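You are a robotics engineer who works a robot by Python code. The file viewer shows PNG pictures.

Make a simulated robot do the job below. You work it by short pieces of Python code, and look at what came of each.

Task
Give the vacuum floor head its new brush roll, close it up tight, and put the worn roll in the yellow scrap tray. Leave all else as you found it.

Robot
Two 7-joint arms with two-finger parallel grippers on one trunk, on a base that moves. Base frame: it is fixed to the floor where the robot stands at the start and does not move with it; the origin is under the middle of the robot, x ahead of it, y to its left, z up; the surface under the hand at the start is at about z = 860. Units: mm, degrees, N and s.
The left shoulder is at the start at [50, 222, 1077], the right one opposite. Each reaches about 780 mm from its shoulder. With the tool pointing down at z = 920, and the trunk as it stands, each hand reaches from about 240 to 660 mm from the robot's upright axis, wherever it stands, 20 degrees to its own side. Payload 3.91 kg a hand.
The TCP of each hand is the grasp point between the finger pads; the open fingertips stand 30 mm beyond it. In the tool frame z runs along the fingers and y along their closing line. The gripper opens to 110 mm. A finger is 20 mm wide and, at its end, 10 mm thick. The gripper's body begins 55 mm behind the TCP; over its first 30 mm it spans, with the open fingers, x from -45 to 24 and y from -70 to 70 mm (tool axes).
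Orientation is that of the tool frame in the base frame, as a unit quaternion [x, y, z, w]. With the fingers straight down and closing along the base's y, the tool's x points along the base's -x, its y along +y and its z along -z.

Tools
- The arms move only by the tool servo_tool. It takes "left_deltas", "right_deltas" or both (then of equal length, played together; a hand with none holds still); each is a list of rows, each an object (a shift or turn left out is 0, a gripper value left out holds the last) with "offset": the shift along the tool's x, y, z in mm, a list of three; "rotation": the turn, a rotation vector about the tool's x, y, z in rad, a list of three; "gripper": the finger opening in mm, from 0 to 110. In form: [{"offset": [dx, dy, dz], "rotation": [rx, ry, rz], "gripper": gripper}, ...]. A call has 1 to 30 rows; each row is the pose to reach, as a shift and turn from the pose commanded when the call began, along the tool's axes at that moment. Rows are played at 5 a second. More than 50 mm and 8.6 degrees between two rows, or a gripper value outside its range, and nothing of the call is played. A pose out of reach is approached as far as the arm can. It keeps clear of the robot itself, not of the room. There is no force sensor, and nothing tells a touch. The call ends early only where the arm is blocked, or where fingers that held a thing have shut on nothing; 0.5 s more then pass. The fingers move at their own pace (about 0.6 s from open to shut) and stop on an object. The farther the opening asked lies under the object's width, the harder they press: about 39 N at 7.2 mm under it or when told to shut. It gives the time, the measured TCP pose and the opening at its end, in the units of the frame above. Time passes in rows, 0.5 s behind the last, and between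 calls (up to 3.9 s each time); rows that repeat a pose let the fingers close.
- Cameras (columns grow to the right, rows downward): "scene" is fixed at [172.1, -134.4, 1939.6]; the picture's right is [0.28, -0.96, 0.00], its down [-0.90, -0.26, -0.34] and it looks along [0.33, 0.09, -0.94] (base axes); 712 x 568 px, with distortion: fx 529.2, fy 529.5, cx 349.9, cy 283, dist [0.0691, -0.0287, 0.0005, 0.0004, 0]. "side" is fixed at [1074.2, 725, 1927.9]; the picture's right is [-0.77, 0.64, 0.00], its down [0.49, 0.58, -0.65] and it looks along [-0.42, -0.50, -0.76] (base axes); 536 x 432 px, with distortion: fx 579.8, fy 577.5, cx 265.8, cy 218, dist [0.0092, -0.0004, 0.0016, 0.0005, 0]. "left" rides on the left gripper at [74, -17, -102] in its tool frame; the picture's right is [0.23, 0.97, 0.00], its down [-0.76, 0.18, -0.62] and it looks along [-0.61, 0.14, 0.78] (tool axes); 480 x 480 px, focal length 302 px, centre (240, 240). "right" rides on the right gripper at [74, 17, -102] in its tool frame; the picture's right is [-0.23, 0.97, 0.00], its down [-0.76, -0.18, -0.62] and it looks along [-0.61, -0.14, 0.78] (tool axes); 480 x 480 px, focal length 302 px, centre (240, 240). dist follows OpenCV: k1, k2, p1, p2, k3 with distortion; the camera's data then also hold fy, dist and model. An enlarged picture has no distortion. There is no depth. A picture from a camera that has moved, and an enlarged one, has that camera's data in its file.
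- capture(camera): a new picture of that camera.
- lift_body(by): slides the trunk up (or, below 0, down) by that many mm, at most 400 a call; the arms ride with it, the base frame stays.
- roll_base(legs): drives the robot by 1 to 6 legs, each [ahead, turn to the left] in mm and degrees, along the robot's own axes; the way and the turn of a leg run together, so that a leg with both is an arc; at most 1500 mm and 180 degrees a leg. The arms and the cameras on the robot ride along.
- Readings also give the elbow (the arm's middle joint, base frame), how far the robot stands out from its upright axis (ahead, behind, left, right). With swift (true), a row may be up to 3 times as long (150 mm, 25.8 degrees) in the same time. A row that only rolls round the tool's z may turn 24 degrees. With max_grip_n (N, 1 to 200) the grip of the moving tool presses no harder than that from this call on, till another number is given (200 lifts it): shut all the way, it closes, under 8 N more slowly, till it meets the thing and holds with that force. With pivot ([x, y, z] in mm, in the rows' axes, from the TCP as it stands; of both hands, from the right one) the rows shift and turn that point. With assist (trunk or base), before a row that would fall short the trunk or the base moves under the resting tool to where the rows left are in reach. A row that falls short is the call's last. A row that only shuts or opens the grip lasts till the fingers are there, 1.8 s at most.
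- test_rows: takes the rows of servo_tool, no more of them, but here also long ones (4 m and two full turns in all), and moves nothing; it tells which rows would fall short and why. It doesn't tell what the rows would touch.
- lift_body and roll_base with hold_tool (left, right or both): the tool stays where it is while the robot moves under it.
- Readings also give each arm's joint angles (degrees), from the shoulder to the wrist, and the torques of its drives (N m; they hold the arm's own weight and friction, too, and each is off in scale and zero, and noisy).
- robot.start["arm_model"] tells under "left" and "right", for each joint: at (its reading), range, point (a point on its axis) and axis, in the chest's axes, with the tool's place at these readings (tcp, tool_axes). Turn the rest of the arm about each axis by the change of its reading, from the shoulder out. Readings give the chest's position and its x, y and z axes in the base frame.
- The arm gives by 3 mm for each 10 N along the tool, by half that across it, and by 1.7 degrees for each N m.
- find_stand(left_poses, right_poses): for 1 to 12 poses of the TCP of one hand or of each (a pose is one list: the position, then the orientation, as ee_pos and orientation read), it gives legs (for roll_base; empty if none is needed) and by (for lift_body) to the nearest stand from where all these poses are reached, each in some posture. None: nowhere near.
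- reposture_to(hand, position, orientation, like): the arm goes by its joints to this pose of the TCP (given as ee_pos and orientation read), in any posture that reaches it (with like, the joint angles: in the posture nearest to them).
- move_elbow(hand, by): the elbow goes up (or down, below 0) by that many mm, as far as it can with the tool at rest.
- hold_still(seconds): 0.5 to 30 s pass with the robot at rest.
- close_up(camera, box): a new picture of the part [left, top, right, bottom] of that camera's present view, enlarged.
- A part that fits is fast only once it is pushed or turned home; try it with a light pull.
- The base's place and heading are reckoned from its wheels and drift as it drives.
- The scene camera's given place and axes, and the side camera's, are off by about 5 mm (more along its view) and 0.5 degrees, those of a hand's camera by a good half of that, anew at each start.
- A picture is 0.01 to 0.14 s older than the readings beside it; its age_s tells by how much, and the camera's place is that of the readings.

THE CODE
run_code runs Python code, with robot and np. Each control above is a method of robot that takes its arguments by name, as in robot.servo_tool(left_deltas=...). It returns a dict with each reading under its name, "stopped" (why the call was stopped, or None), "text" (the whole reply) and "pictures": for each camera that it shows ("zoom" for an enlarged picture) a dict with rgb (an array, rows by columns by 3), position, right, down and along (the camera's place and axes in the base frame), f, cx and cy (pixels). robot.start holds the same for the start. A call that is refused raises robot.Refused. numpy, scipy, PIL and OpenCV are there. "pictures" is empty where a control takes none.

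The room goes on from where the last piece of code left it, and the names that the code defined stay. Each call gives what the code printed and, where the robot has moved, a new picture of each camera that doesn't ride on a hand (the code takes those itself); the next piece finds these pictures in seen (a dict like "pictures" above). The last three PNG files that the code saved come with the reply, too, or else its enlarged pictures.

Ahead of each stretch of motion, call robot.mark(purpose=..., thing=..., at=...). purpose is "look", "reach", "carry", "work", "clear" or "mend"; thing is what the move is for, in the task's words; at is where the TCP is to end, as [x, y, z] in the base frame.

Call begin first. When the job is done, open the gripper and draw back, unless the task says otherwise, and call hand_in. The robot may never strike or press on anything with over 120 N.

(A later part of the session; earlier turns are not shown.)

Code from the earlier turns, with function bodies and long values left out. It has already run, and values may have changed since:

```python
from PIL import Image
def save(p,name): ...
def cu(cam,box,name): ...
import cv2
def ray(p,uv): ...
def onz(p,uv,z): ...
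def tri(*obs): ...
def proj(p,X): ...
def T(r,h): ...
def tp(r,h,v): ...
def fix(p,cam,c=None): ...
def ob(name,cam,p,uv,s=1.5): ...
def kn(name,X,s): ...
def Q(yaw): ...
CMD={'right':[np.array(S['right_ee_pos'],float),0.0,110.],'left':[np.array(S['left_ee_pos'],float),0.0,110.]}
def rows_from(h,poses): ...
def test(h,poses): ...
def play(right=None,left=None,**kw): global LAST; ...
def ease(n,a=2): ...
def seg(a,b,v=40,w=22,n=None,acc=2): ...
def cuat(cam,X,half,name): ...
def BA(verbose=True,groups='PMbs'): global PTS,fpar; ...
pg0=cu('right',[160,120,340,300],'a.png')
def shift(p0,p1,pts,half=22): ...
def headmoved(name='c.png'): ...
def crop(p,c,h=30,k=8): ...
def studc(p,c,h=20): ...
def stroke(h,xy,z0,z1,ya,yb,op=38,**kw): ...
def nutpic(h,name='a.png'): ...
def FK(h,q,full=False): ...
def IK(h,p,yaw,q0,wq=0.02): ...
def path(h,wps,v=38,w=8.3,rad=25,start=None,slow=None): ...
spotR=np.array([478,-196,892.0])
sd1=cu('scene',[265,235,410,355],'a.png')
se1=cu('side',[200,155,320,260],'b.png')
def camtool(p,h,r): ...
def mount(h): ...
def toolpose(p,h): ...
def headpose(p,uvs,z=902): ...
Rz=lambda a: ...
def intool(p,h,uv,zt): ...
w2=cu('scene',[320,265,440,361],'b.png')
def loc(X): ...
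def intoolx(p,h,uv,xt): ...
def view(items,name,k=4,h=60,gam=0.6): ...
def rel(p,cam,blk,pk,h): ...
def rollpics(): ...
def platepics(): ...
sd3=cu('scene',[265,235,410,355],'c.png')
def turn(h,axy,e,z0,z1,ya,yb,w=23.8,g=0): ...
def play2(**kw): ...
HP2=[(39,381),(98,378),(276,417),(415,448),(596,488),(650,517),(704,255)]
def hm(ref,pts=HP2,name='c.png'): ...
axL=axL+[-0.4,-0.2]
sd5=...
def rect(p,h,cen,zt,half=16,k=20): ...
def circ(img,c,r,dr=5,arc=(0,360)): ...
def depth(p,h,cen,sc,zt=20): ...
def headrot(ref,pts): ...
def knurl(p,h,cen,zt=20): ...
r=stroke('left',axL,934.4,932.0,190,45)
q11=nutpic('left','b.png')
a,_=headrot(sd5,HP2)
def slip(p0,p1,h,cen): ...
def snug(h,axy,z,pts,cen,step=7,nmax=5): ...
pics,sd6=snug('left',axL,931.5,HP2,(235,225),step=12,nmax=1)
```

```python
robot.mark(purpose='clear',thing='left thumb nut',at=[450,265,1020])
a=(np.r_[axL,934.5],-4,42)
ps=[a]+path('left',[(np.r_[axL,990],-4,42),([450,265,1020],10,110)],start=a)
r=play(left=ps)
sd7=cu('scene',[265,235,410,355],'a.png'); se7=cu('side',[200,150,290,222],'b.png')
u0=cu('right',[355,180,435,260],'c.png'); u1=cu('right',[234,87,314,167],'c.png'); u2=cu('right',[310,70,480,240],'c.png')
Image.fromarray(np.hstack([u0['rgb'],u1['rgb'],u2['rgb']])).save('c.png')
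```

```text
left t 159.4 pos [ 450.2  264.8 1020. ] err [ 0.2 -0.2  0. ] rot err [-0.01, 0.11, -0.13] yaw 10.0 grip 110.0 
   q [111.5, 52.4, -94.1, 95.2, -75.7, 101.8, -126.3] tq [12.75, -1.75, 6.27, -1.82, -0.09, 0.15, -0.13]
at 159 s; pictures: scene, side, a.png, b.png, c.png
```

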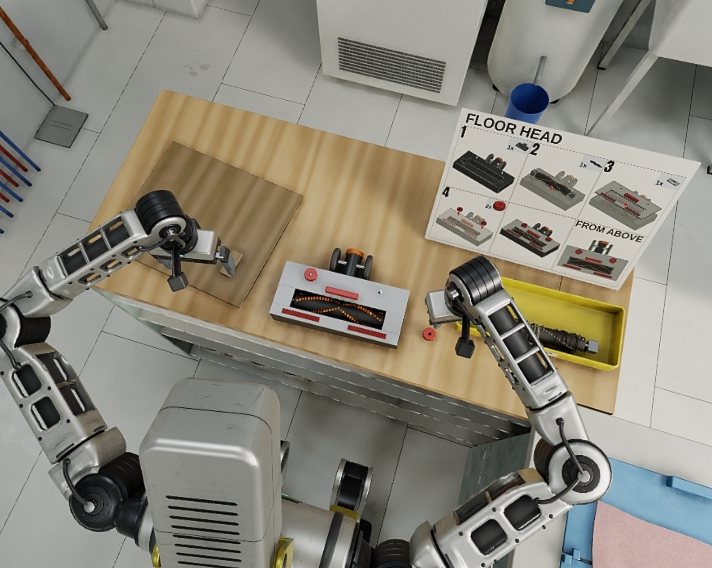

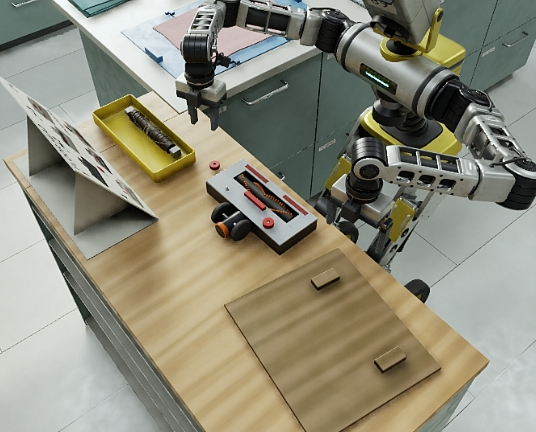

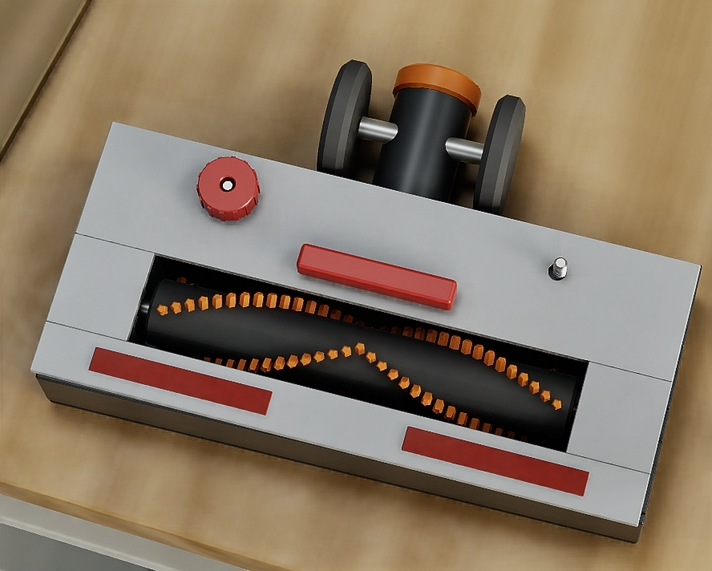

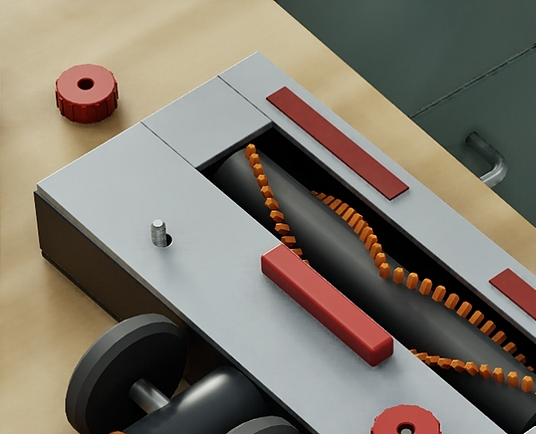

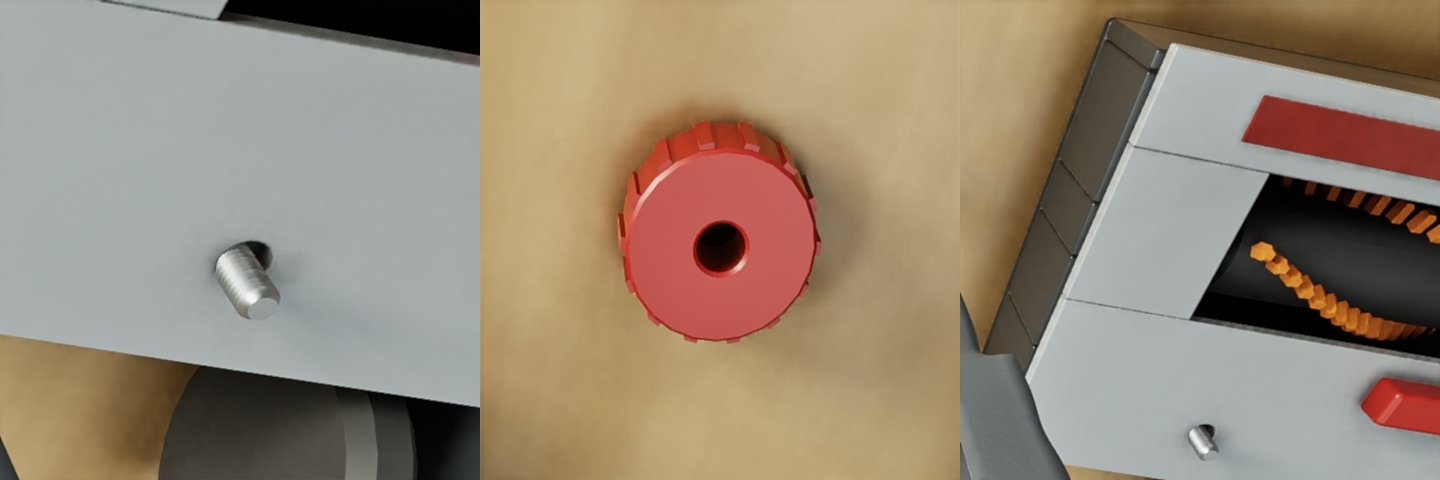

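```python
def platerel(p,corners,sl,sr):
    f=fix(p,'scene'); cp,yp,X=headpose(p,corners); a=onz(f,sl,912.5); b=onz(f,sr,912.5); d=a-b; yb=np.degrees(np.arctan2(-d[0],d[1]))
    cb=(a+b)/2-Rz(yb).apply([41.3,0,0]); print('body',cb[:2],round(yb,2),'plate offset',Rz(-yb).apply(cp-cb)[:2],'turn',round(yp-yb,2),'studs',a[:2],b[:2]); return a,b
platerel(sd7,[(112,122),(700,265),(30,371),(639,526)],(227.5,185.5),(560,262.5))
platerel(sd3,[(112,130),(705,255),(38,381),(650,517)],(228,187),(562.5,258.5))
platerel(sd1,[(113,119),(701,253),(35,369),(643,514)],(227.5,178),(560.5,254.5))
print('plate z',tri((fix(sd7,'scene'),(700,265)),(fix(se7,'side'),(37,184))),tri((fix(sd7,'scene'),(639,526)),(fix(se7,'side'),(257,51))))
print('before',tri((fix(sd1,'scene'),(701,253)),(fix(se1,'side'),(39,110))),tri((fix(sd1,'scene'),(643,514)),(fix(se1,'side'),(191,17))))
def cmdw(p,h,uv,z): P,y,_=CMD[h]; return P+Q(y).apply(intool(p,h,uv,P[2]-z))
print('nut R',cmdw(u1,'right',(241,248),872-0.5),'from set-down',spotR+Q(-20).apply([1.76,0,0]),'scene',onz(fix(w2,'scene'),(649.5,408),872))
print('stud R',cmdw(u0,'right',(262,308),912.3-.5))
```

```text
body [482.12  -2.86] 2.23 plate offset [0.11 1.22] turn -0.74 studs [520.48  73.59] [526.3 -76.1]
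body [482.89  -4.09] 3.25 plate offset [ 0.08 -0.18] turn 0.07 studs [519.87  73.16] [528.37 -76.65]
body [485.61  -2.  ] 2.32 plate offset [0.06 0.08] turn 0.04 studs [523.84  74.67] [529.91 -75.34]
plate z (array([ 545.54, -134.42,  902.  ]), array([0.23, 0.23])) (array([ 425.78, -138.48,  901.56]), array([0.01, 0.01]))
before (array([ 551.2 , -133.66,  902.16]), array([0.04, 0.04])) (array([ 431.34, -138.86,  901.45]), array([0.08, 0.08]))
nut R [ 474.53 -197.15  871.5 ] from set-down [ 476.35 -195.4   892.  ] scene [ 476.26 -196.85  872.  ]
stud R [523.77 -77.56 911.8 ]
at 159 s; pictures: none, as the robot has not moved
```

```python
gnR=np.array([475.9,-196.0,892.0])
robot.mark(purpose='reach',thing='right thumb nut',at=gnR.tolist())
ps=path('right',[(np.r_[gnR[:2],950],30,42),(gnR,30,42)],slow=4)+[(gnR,30,42),(gnR,30,0)]
r=play(right=ps)
v0=nutpic('right','a.png'); cu('right',[160,120,340,300],'b.png');
```

```text
right t 161.6 pos [ 474.7 -195.1  893. ] err [-1.2  0.9  1. ] rot err [-0.27, -0.31, -0.09] yaw 30 grip 23.8 
   q [95.0, 42.7, -95.8, 95.1, -86.9, 87.3, -157.7] tq [12.91, -0.1, 6.2, 0.17, 0.02, 0.14, -0.04]
at 162 s; pictures: scene, side, a.png, b.png
```

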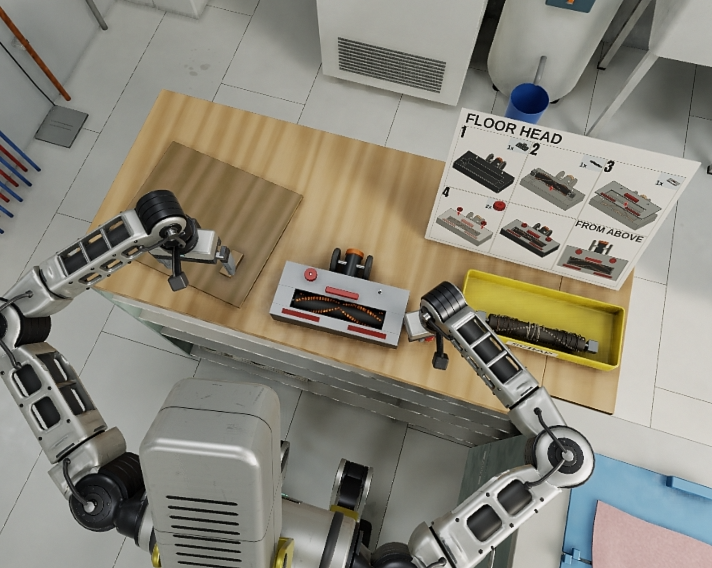

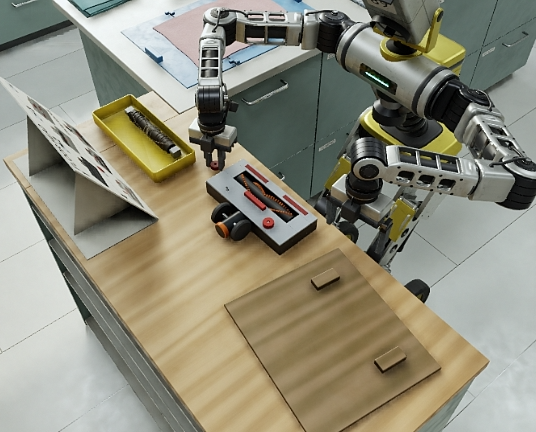

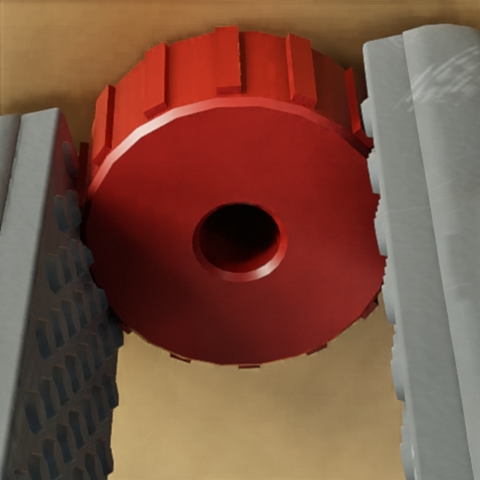

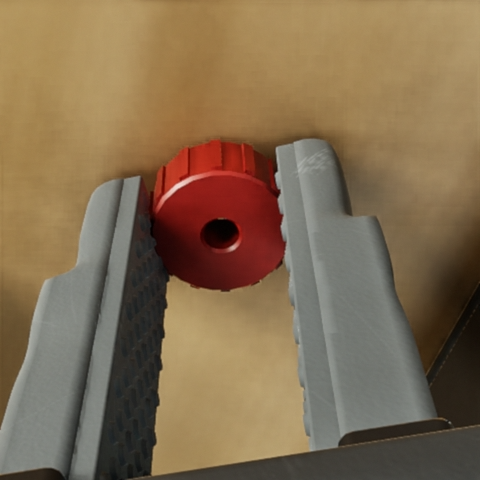

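```python
eR=intool(v0,'right',(240,242),20.5)*[1,1,0]; print(eR)
tR=np.array([530.6-3.61,-75.6-0.76,0])+Q(30).apply(np.array([1.76,-0.08,0])-eR); print(tR)
c7=cu('scene',[320,245,440,341],'c.png')
robot.mark(purpose='carry',thing='right thumb nut onto its stud',at=[tR[0],tR[1],936])
r=play(right=path('right',[(np.r_[gnR[:2],968],30,0),(np.r_[tR[:2],966],30,0),(np.r_[tR[:2],947],30,0)],rad=25,slow=4))
v1=cu('side',[200,150,290,222],'b.png'); v2=cu('scene',[320,245,440,341],'c.png')
vv=view([(v1,(158,215)),(se7,(158,215))],'a.png',k=6,h=45)
cc=tuple(int(x) for x in proj(fix(v2,'scene'),[526.3,-76.1,918])); vw=view([(v2,cc),(c7,cc)],'b.png',k=6,h=45)
v3=cu('right',[160,120,340,300],'c.png')
```

```text
[0.37 0.09 0.  ]
[525.87 -77.21   0.  ]
right t 163.8 pos [526.  -77.  948.4] err [0.13 0.21 1.4 ] rot err [-0.27, -0.31, -0.09] yaw 30.0 grip 23.8 
   q [99.1, 17.8, -92.9, 70.7, -82.2, 92.8, -156.9] tq [14.82, 0.52, 5.46, -0.49, 0.07, 0.14, -0.07]
at 164 s; pictures: scene, side, a.png, b.png, c.png
```

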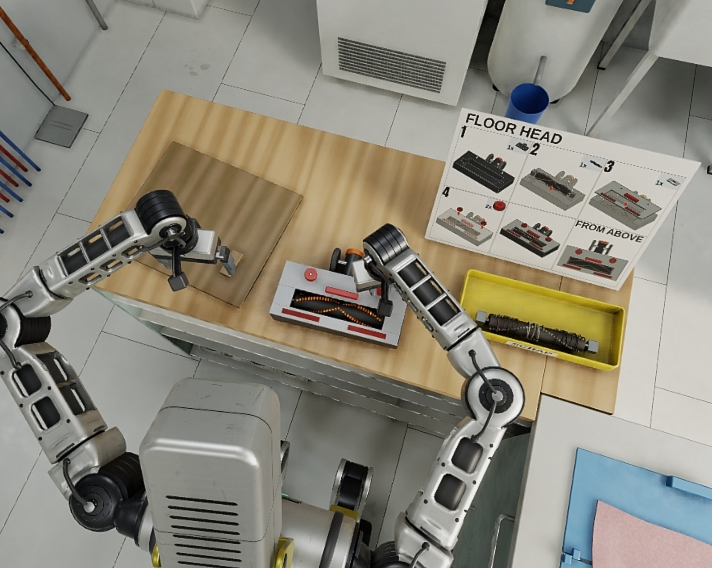

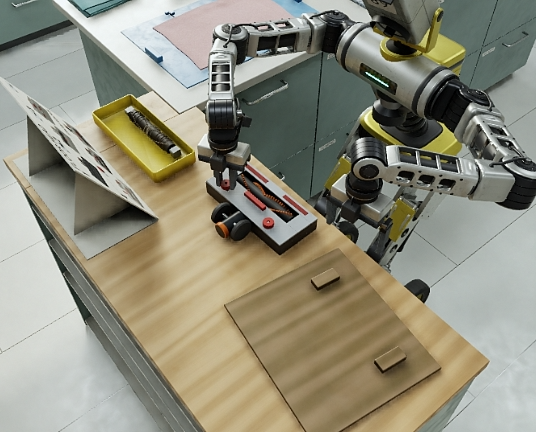

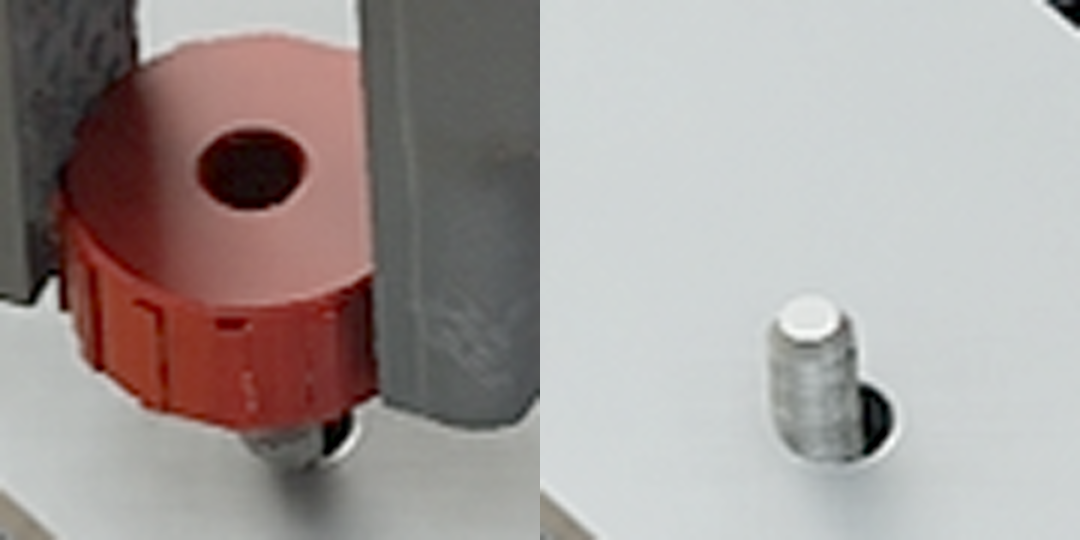

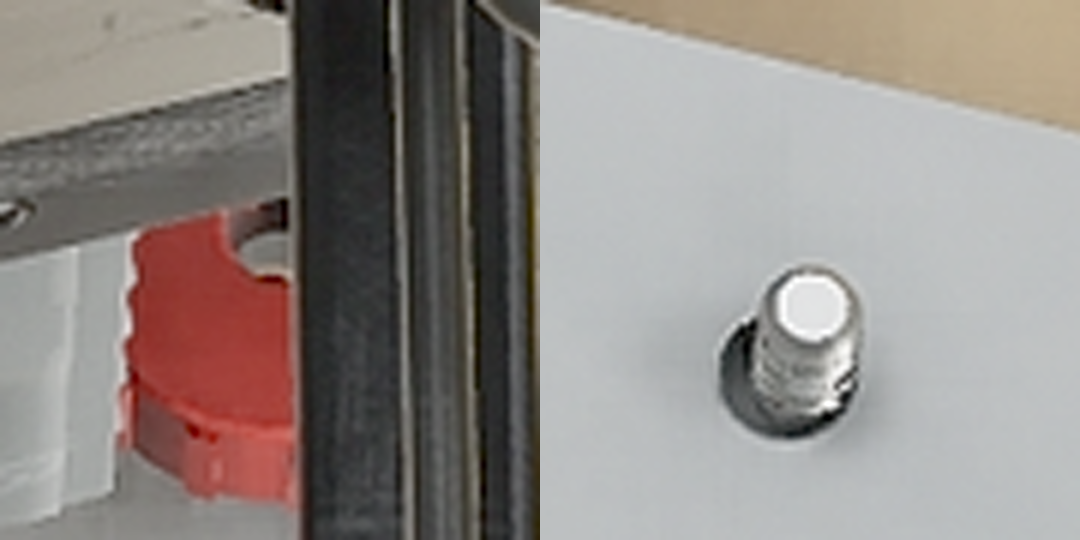

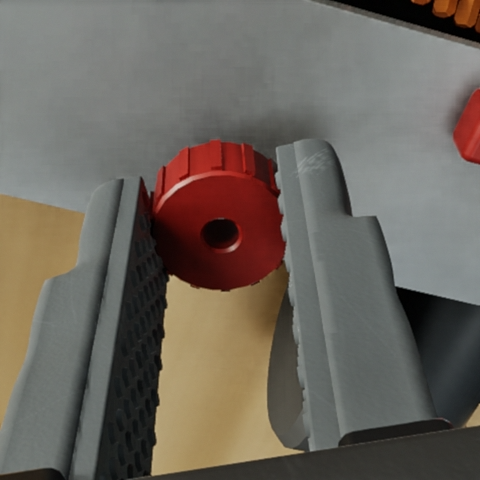

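```python
n_=tri((fix(v1,'side'),vv(251,168)),(fix(v2,'scene'),vw(286,219))); s_=tri((fix(se7,'side'),vv(810,317)),(fix(c7,'scene'),vw(813,308))); print(n_,s_,s_[0]-n_[0])
d=(s_[0]-n_[0])*[1,1,0]; assert np.linalg.norm(d)<2
tR=tR+d
r=play(right=[(np.r_[tR[:2],z],30,0) for z in (946,944.5,943,941.5,940)])
v4=cu('side',[200,150,290,222],'b.png'); view([(v1,(158,215)),(v4,(158,215))],'b.png',k=6,h=45); v5=nutpic('right','a.png')
```

```text
(array([526.66, -76.49, 927.42]), array([0.09, 0.09])) (array([526.23, -76.31, 912.81]), array([0.01, 0.01])) [ -0.44   0.18 -14.61]
right t 165.1 pos [524.7 -77.4 942. ] err [-0.73 -0.37  2.  ] rot err [-0.27, -0.31, -0.09] yaw 30 grip 23.8 
   q [98.4, 18.0, -93.1, 71.3, -82.6, 92.0, -156.6] tq [15.06, 0.63, 5.37, 0.16, -0.05, 0.17, -0.02]
at 165 s; pictures: scene, side, b.png, a.png
```

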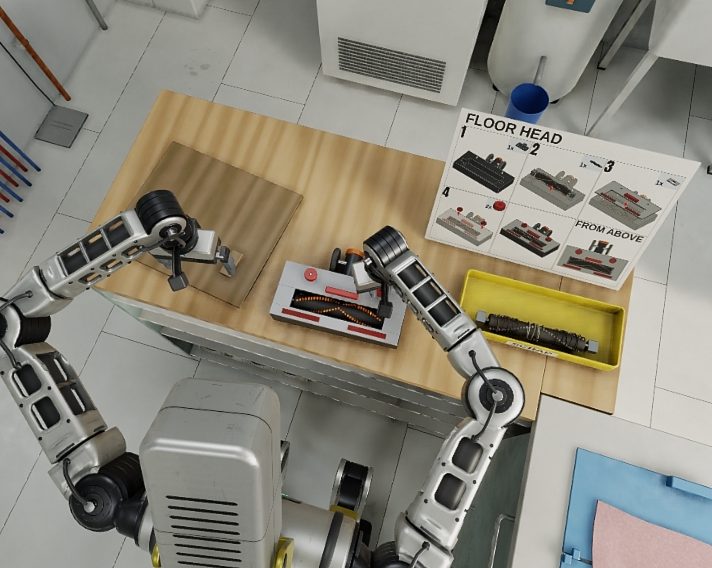

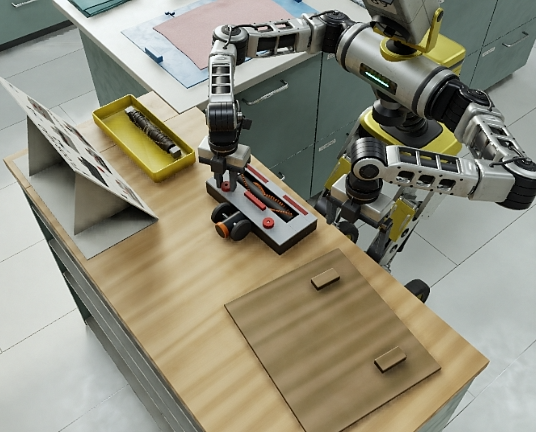

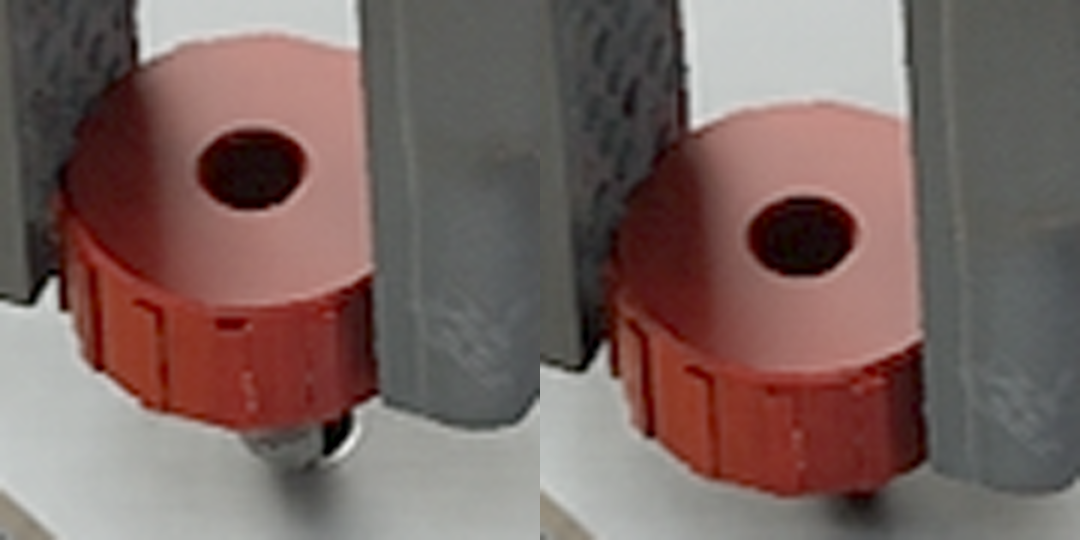

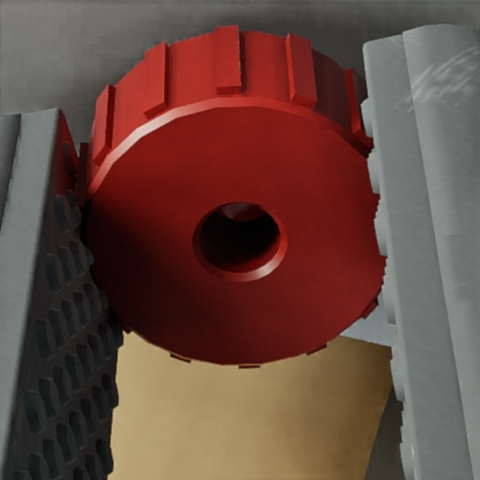

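```python
axR=(tR+Q(30).apply([0.3,0,0]))[:2]
robot.mark(purpose='work',thing='screw the right thumb nut down',at=[axR[0],axR[1],934])
ps=[(np.r_[tR[:2],z],30,0) for z in (938,936.2,935.0)]+turn('right',axR,0.3,935.0,934.4,30,-275)
r=play2(right=ps)
HP3=[(112,122),(30,371),(90,369),(266,414),(403,452),(584,495),(639,526)]
v6=nutpic('right','a.png'); sd8=hm(sd7,HP3)
```

```text
right t 168.9 pos [525.6 -78.6 937.4] err [ 0.4  -1.72  3.  ] rot err [-0.23, 0.25, 0.22] yaw -275.0 grip 23.8 
   q [108.4, 15.7, -111.2, 71.0, -67.9, 81.8, 145.0] tq [13.59, -0.39, 3.96, -0.91, -0.02, -0.69, 0.04]
head shift [[1.0, 0.3], [0.2, 0.2], [0.2, 0.3], [0.0, 0.9], [-0.1, 1.4], [-0.2, 2.1], [-0.3, 2.2]]
at 169 s; pictures: scene, side, a.png, c.png
```

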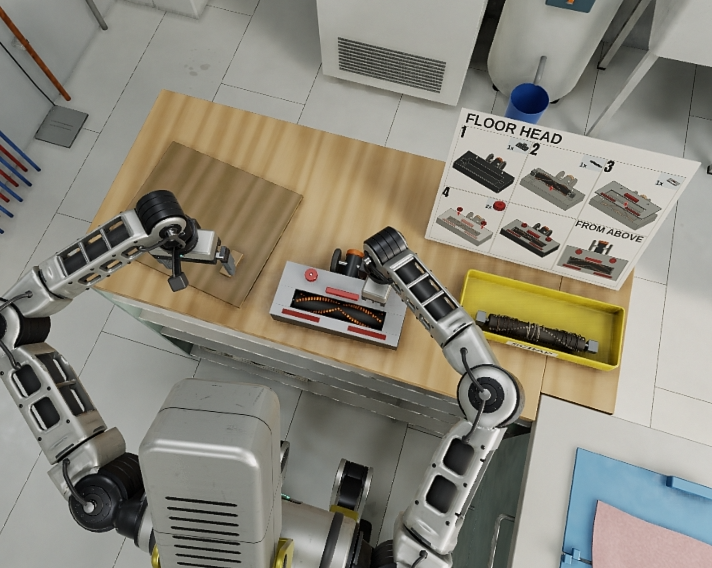

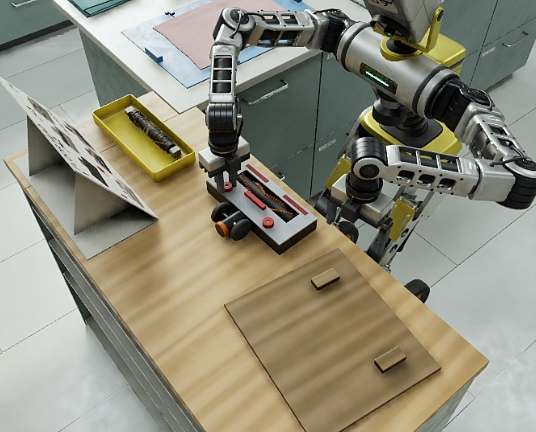

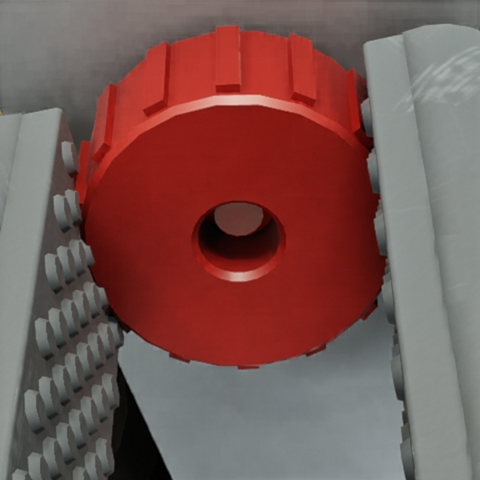

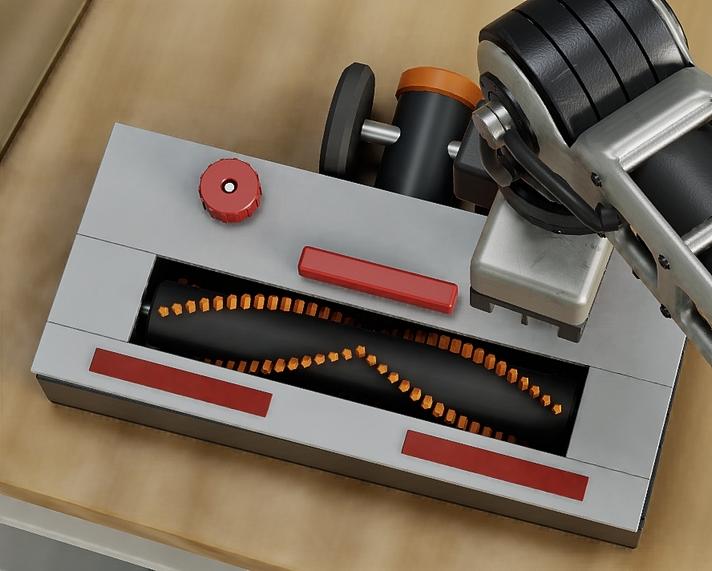

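```python
axR=axR+[-0.6,-0.4]
r=stroke('right',axR,936.0,935.0,30,-275); v7=nutpic('right','a.png'); hm(sd8,HP3)
if not r['stopped']:
    r=stroke('right',axR,935.2,934.2,30,-275); v8=nutpic('right','b.png'); sd9=hm(sd8,HP3)
```

```text
right t 176.2 pos [525.4 -77.2 937.3] err [0.83 0.38 2.3 ] rot err [0.08, -0.08, -0.03] yaw -275.0 grip 24.8 
   q [108.3, 16.2, -111.0, 71.6, -68.1, 81.2, 145.6] tq [15.71, 0.44, 4.69, -1.33, 0.0, 0.19, 0.08]
head shift [[0.2, -0.1], [0.2, -0.1], [0.3, -0.1], [0.2, -0.1], [0.2, -0.1], [0.2, -0.2], [0.3, -0.2]]
right t 183.5 pos [524.9 -78.3 935.9] err [ 0.33 -0.72  1.7 ] rot err [-0.15, 0.17, -0.51] yaw -275.0 grip 23.8 
   q [108.0, 16.1, -110.6, 71.4, -68.6, 81.8, 146.1] tq [13.5, -0.55, 4.77, -1.01, 0.54, -0.03, 0.03]
head shift [[0.8, -0.1], [0.6, -0.1], [0.6, -0.0], [0.5, 0.1], [0.5, 0.2], [0.5, 0.4], [0.4, 0.5]]
at 183 s; pictures: scene, side, a.png, b.png, c.png
```

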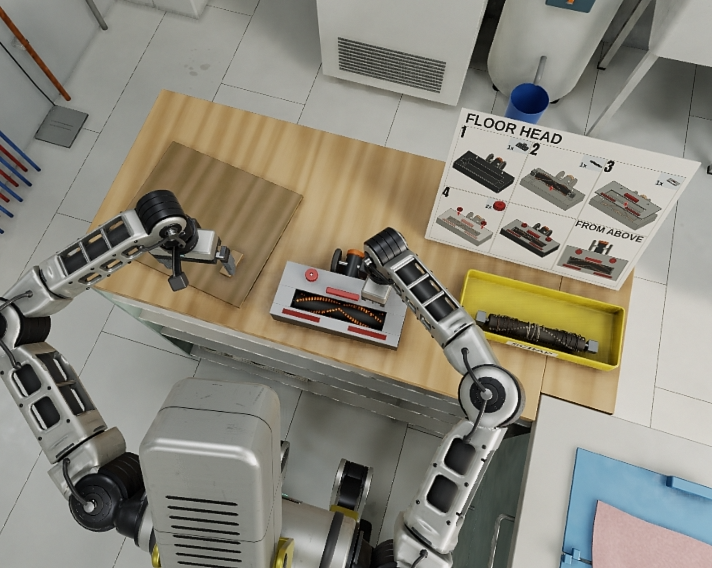

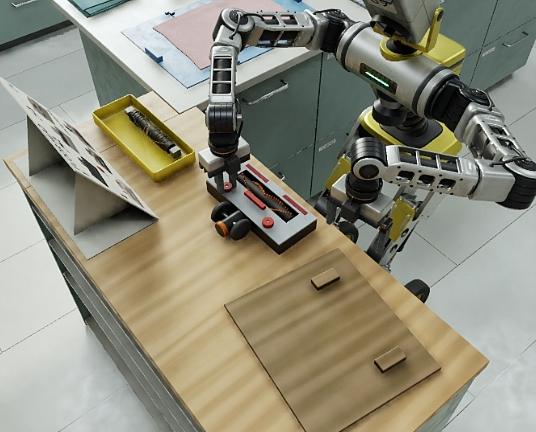

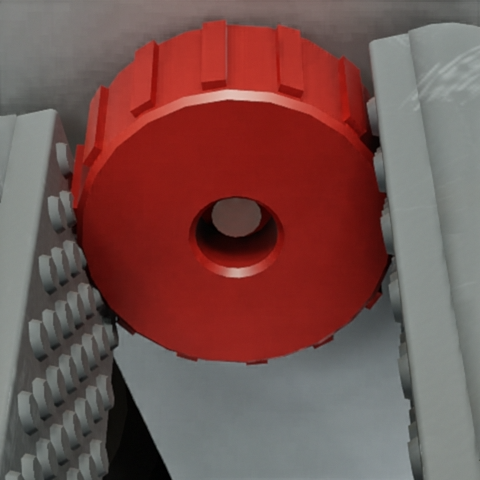

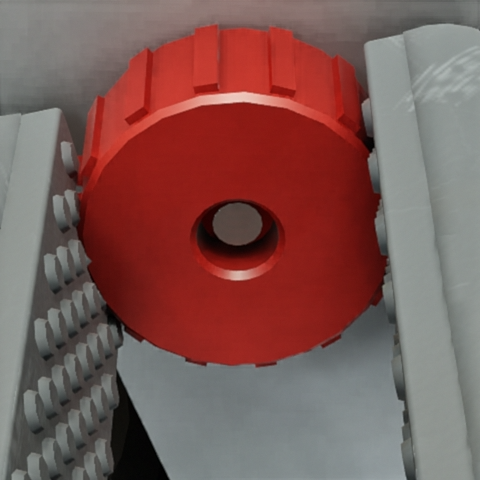

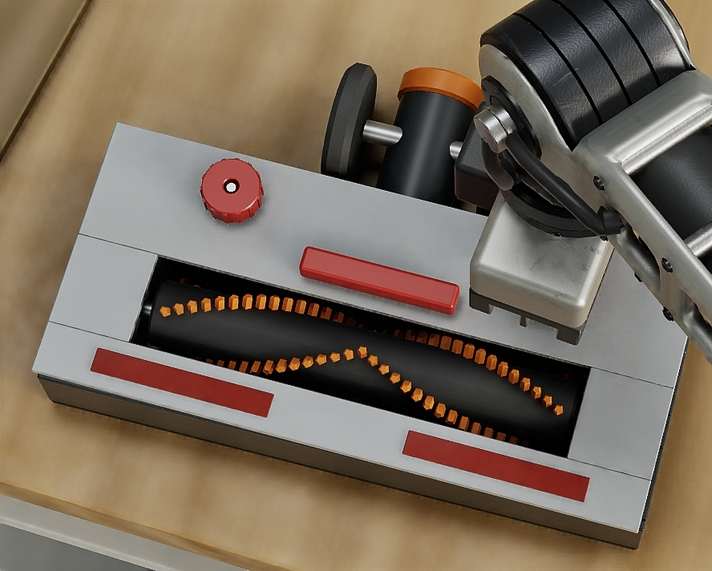

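```python
r=stroke('right',axR,934.2,931.3,30,-138); v9=nutpic('right','b.png'); a,ref=headrot(sd9,HP3); print(a)
pics=[v9]
for i in range(7):
    t7=abs(r['right_joint torques'][6])
    if r['stopped'] or abs(a)>1.5 or t7>0.45: break
    step=14 if t7<0.25 else 10
    y=CMD['right'][1]; r=play(right=[(np.r_[axR,931.2],y-step/2,0),(np.r_[axR,931.2],y-step,0)])
    a,ref=headrot(ref,HP3); pics.append(nutpic('right','a.png')); sl=slip(pics[-2],pics[-1],'right',(238,240)); print('  head turned',round(a,2),'slip',sl)
    if abs(np.median(sl))>7: break
Image.fromarray(np.hstack([p['rgb'][:380,60:420] for p in pics[-4:]])).save('a.png')
```

```text
right t 189.7 pos [524.4 -78.9 935.2] err [-0.17 -1.32  3.9 ] rot err [-0.11, -0.04, 0.09] yaw -138.0 grip 24.8 
   q [101.6, 18.0, -99.9, 71.7, -77.5, 87.7, 10.3] tq [13.86, 0.66, 4.64, -0.05, 0.27, -0.15, 0.1]
0.004026103031801641
right t 190.4 pos [524.5 -78.7 935.1] err [-0.07 -1.12  3.9 ] rot err [-0.14, 0.08, 0.24] yaw -152.0 grip 24.8 
   q [103.3, 17.6, -102.7, 71.5, -75.1, 86.1, 23.7] tq [13.3, -0.5, 4.01, -0.87, 0.02, -0.53, 0.33]
  head turned 0.0 slip [-0.8, -0.6, -0.6]
right t 191.0 pos [525.4 -78.5 934.1] err [ 0.83 -0.92  2.9 ] rot err [-0.1, -0.13, 0.3] yaw -162.0 grip 24.4 
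   q [103.6, 17.5, -103.2, 71.6, -74.9, 85.7, 33.7] tq [13.78, 0.15, 3.98, 0.31, 0.43, -0.12, 0.1]
  head turned 0.0 slip [-2.2, -1.1, 0.6]
right t 191.8 pos [523.5 -78.6 933.5] err [-1.07 -1.02  2.3 ] rot err [0.01, -0.34, 0.24] yaw -176.0 grip 24.1 
   q [104.1, 17.6, -104.0, 72.1, -74.4, 85.0, 47.9] tq [13.02, 0.1, 3.93, -1.08, 0.26, 0.18, 0.24]
  head turned 0.73 slip [-6.1, -3.6, -4.5]
right t 192.6 pos [525.  -78.3 934.3] err [ 0.43 -0.72  3.1 ] rot err [0.08, -0.35, 0.36] yaw -190.0 grip 24.1 
   q [104.5, 17.2, -104.7, 71.7, -73.8, 84.7, 61.6] tq [13.22, 1.18, 3.91, -0.38, 0.16, 0.23, 0.25]
  head turned 10.22 slip [0.3, -1.0, -0.4]
at 193 s; pictures: scene, side, b.png, c.png, a.png
```

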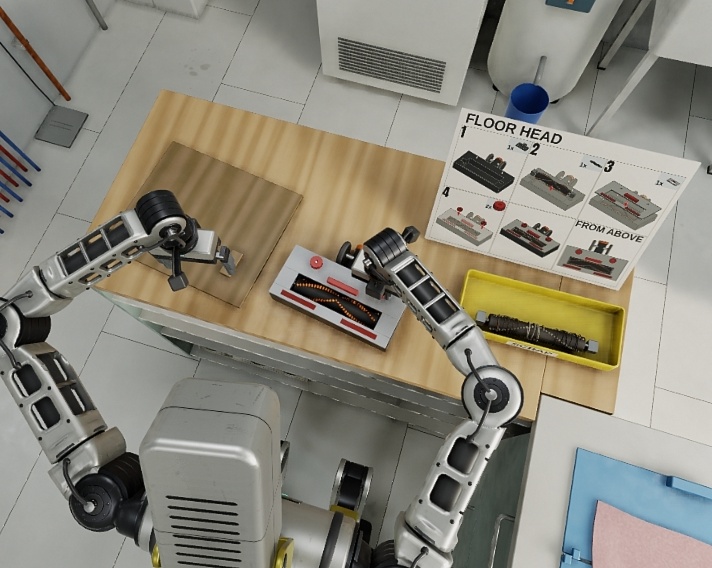

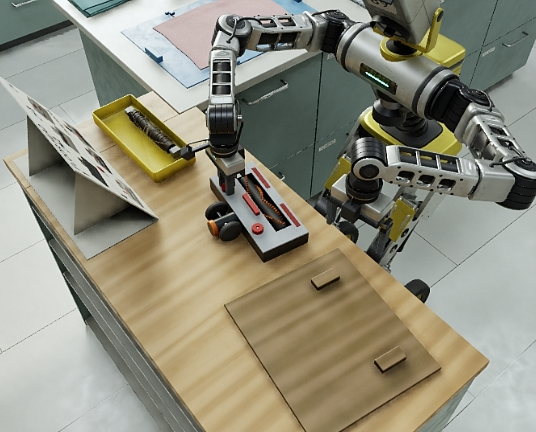

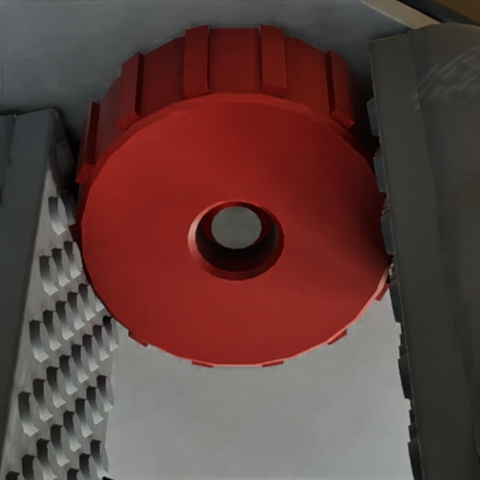

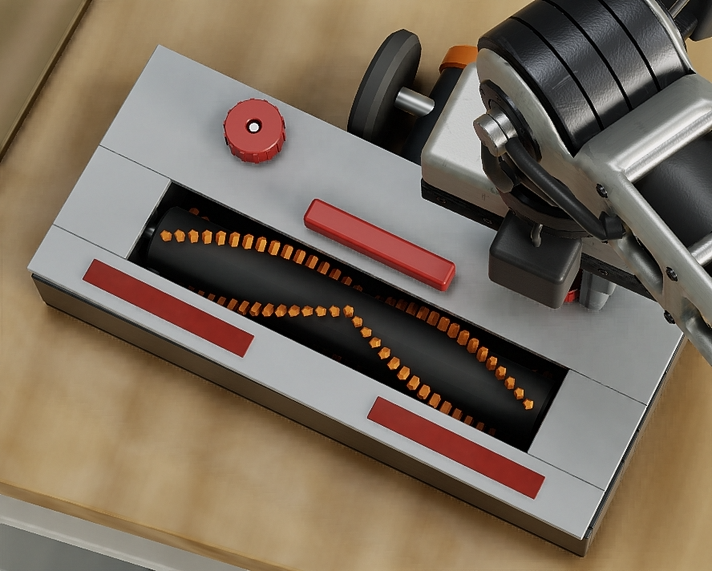

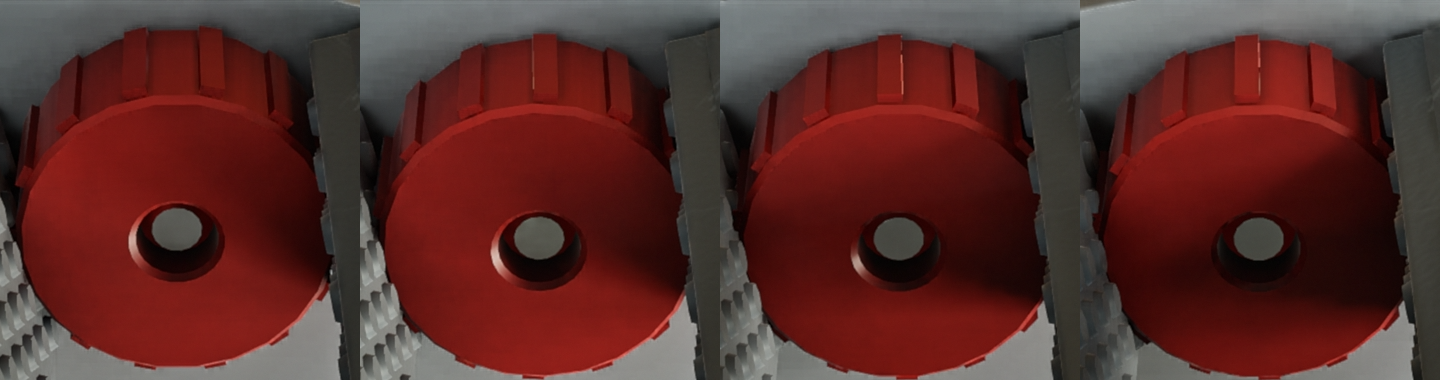

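```python
robot.mark(purpose='work',thing='light pull on the tightened right thumb nut',at=[axR[0],axR[1],935])
r=play(right=[(np.r_[axR,933.2],-190,0),(np.r_[axR,934.8],-190,0)])
g9=cu('right',[160,120,340,300],'a.png')
Image.fromarray((255*(np.hstack([crop(pg0,(222,240),25),crop(g9,(222,240),25)])/255.)**.6).astype(np.uint8)).save('a.png')
cu('side',[195,150,325,265],'b.png'); sdA=cu('scene',[265,235,410,355],'c.png')
f=fix(sdA,'scene'); A=np.array([onz(f,uv,902) for uv in ((160,45),(27,267),(587,539))]); B=np.array([PTS[n] for n in('Pfl','Pnl','Pnr')]); print(A,np.linalg.norm(A-B,axis=1),'centre moved',(A[0]+A[2]-B[0]-B[2])/2); d=A[1]-A[2]; print(np.degrees(np.arctan2(-d[0],d[1])))
```

```text
right t 193.9 pos [524.9 -78.5 935.7] err [ 0.33 -0.92  0.9 ] rot err [-0.37, -0.31, 0.13] yaw -190 grip 24.1 
   q [104.7, 17.3, -104.7, 72.0, -73.8, 85.0, 62.1] tq [19.14, 0.52, 7.37, -1.97, 0.0, 0.16, 0.0]
[[ 580.47  126.04  902.  ]
 [ 463.22  148.73  902.  ]
 [ 414.18 -118.9   902.  ]] [39.48 44.51 25.92] centre moved [10.85  5.56  0.08]
-10.382261911873474
at 194 s; pictures: scene, side, a.png, b.png, c.png
```

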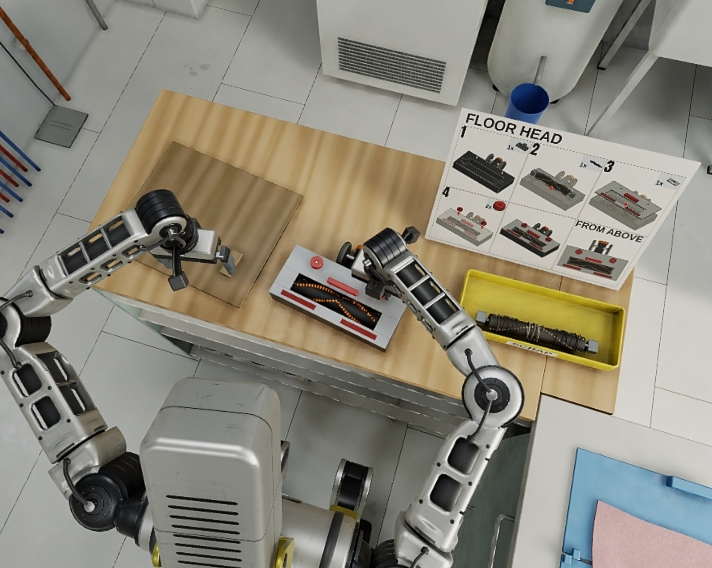

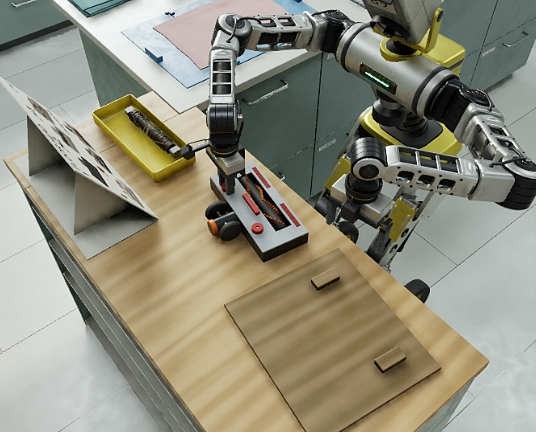

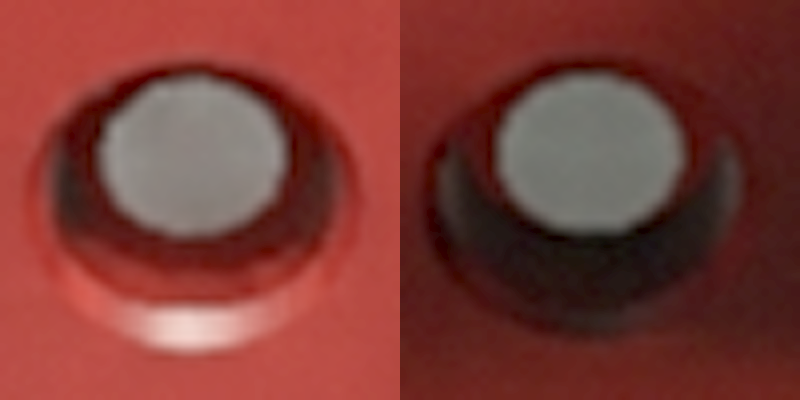

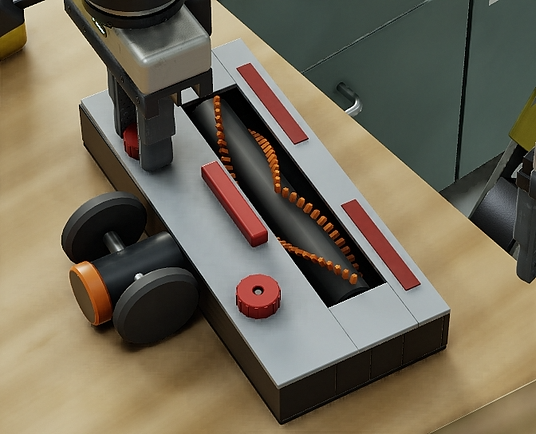

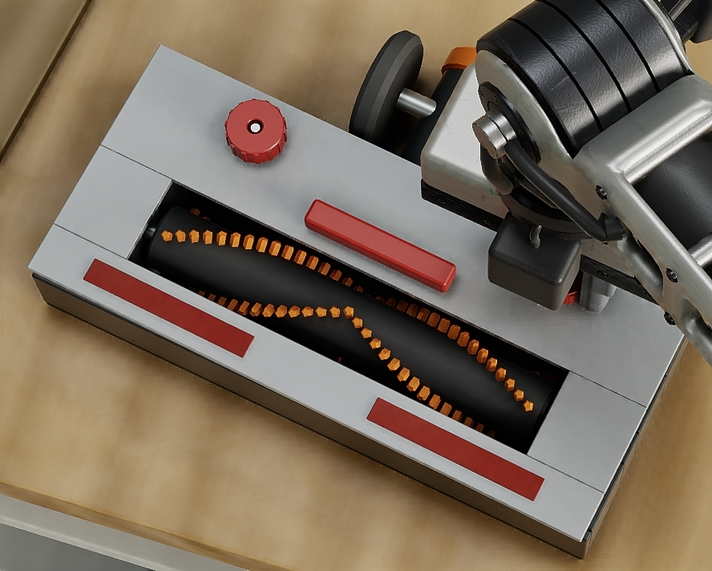

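```python
robot.mark(purpose='clear',thing='right thumb nut',at=[440,-250,1020])
a=(np.r_[axR,933.0],-190,42)
ps=[(np.r_[axR,933.0],-190,0),a]+path('right',[(np.r_[axR,990],-190,42),([440,-250,1020],-170,110)],start=a)
r=play(right=ps)
fA=cu('scene',[260,230,420,358],'a.png'); fB=cu('side',[195,150,325,265],'b.png'); cu('side',[80,85,210,190],'c.png');
```

```text
right t 197.4 pos [ 440.1 -249.7 1022.9] err [0.1 0.3 2.9] rot err [-0.01, 0.11, -0.02] yaw -170.0 grip 110.1 
   q [117.1, 51.5, -100.9, 98.0, -72.0, 98.1, 36.2] tq [11.49, -1.43, 5.25, -0.92, -0.04, 0.08, 0.02]
at 197 s; pictures: scene, side, a.png, b.png, c.png
```

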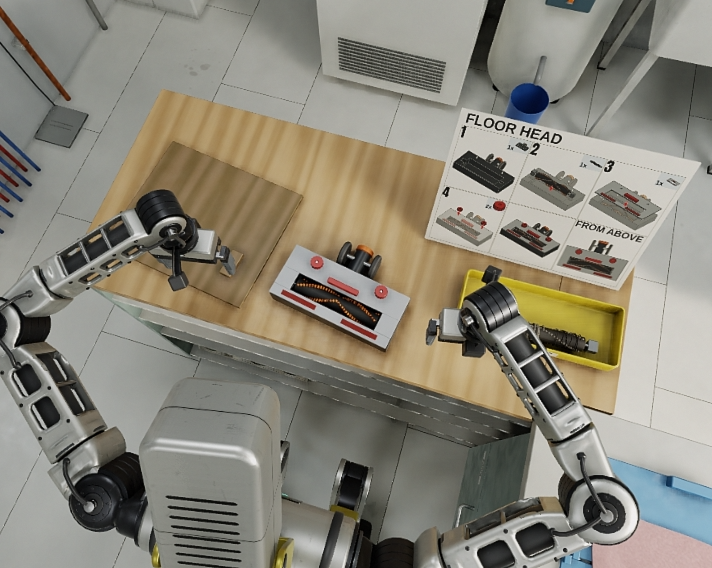

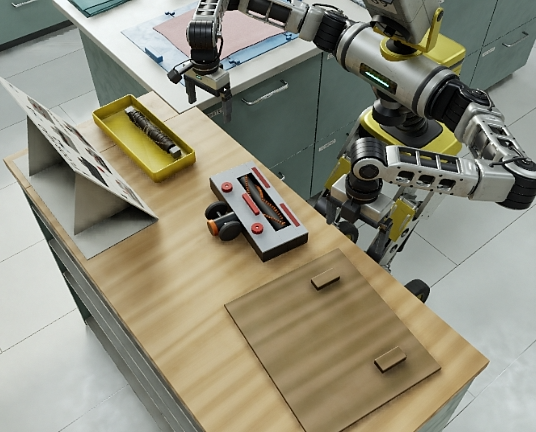

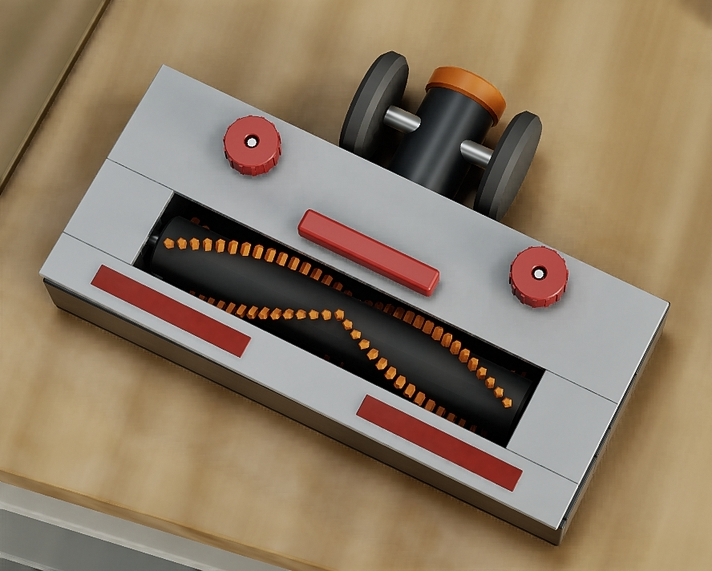

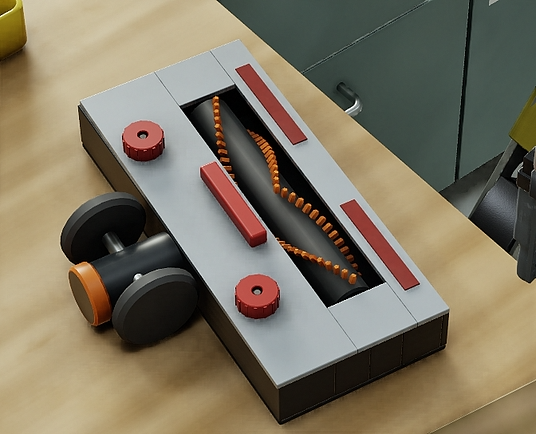

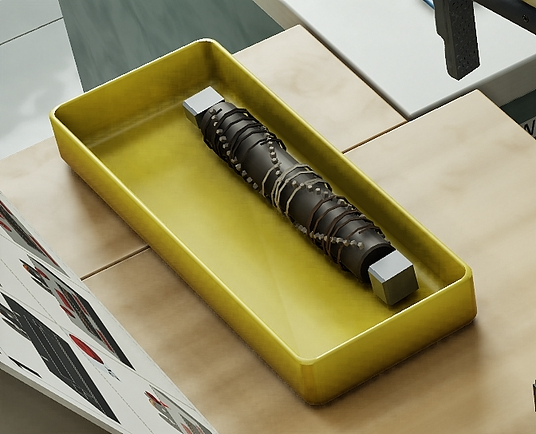

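```python
a=fix(fA,'scene');b=fix(fB,'side')
print('nut L',tri((a,(251.7,142)),(b,(257,290.7))),'was',PTS['nutL'][2]); print('nut R',tri((a,(539.5,273)),(b,(143,135))),'was',PTS['nutR'][2])
print('plate',[tri((a,u),(b,v))[0][2].round(1) for u,v in (((163,64),(277,385)),((669,302),(78,101)),((39,271),(450,311)),((557,527),(240,39)))])
platerel(fA,[(163,64),(669,302),(39,271),(557,527)],(252,143),(539.3,274.3));
```

```text
nut L (array([549.91,  69.36, 913.77]), array([0.11, 0.11])) was 914.43953298237
nut R (array([524.07, -78.33, 913.83]), array([0.19, 0.19])) was 913.9143249089483
plate [np.float64(902.6), np.float64(901.8), np.float64(901.6), np.float64(902.6)]
body [496.26   2.57] -9.91 plate offset [1.03 1.88] turn -0.83 studs [549.86  69.39] [524.03 -78.47]
at 197 s; pictures: none, as the robot has not moved
```

```python
va=view([(fA,(163,66)),(fA,(669,302)),(fA,(42,274)),(fA,(557,527))],'a.png',k=6,h=28,gam=.7)
vb=view([(fA,(252,143)),(fA,(539,274))],'b.png',k=6,h=35,gam=.8)
vc=view([(fB,(277,387)),(fB,(80,103)),(fB,(448,313)),(fB,(240,42))],'c.png',k=6,h=28,gam=.7)
```

```text
at 197 s; pictures: a.png, b.png, c.png
```

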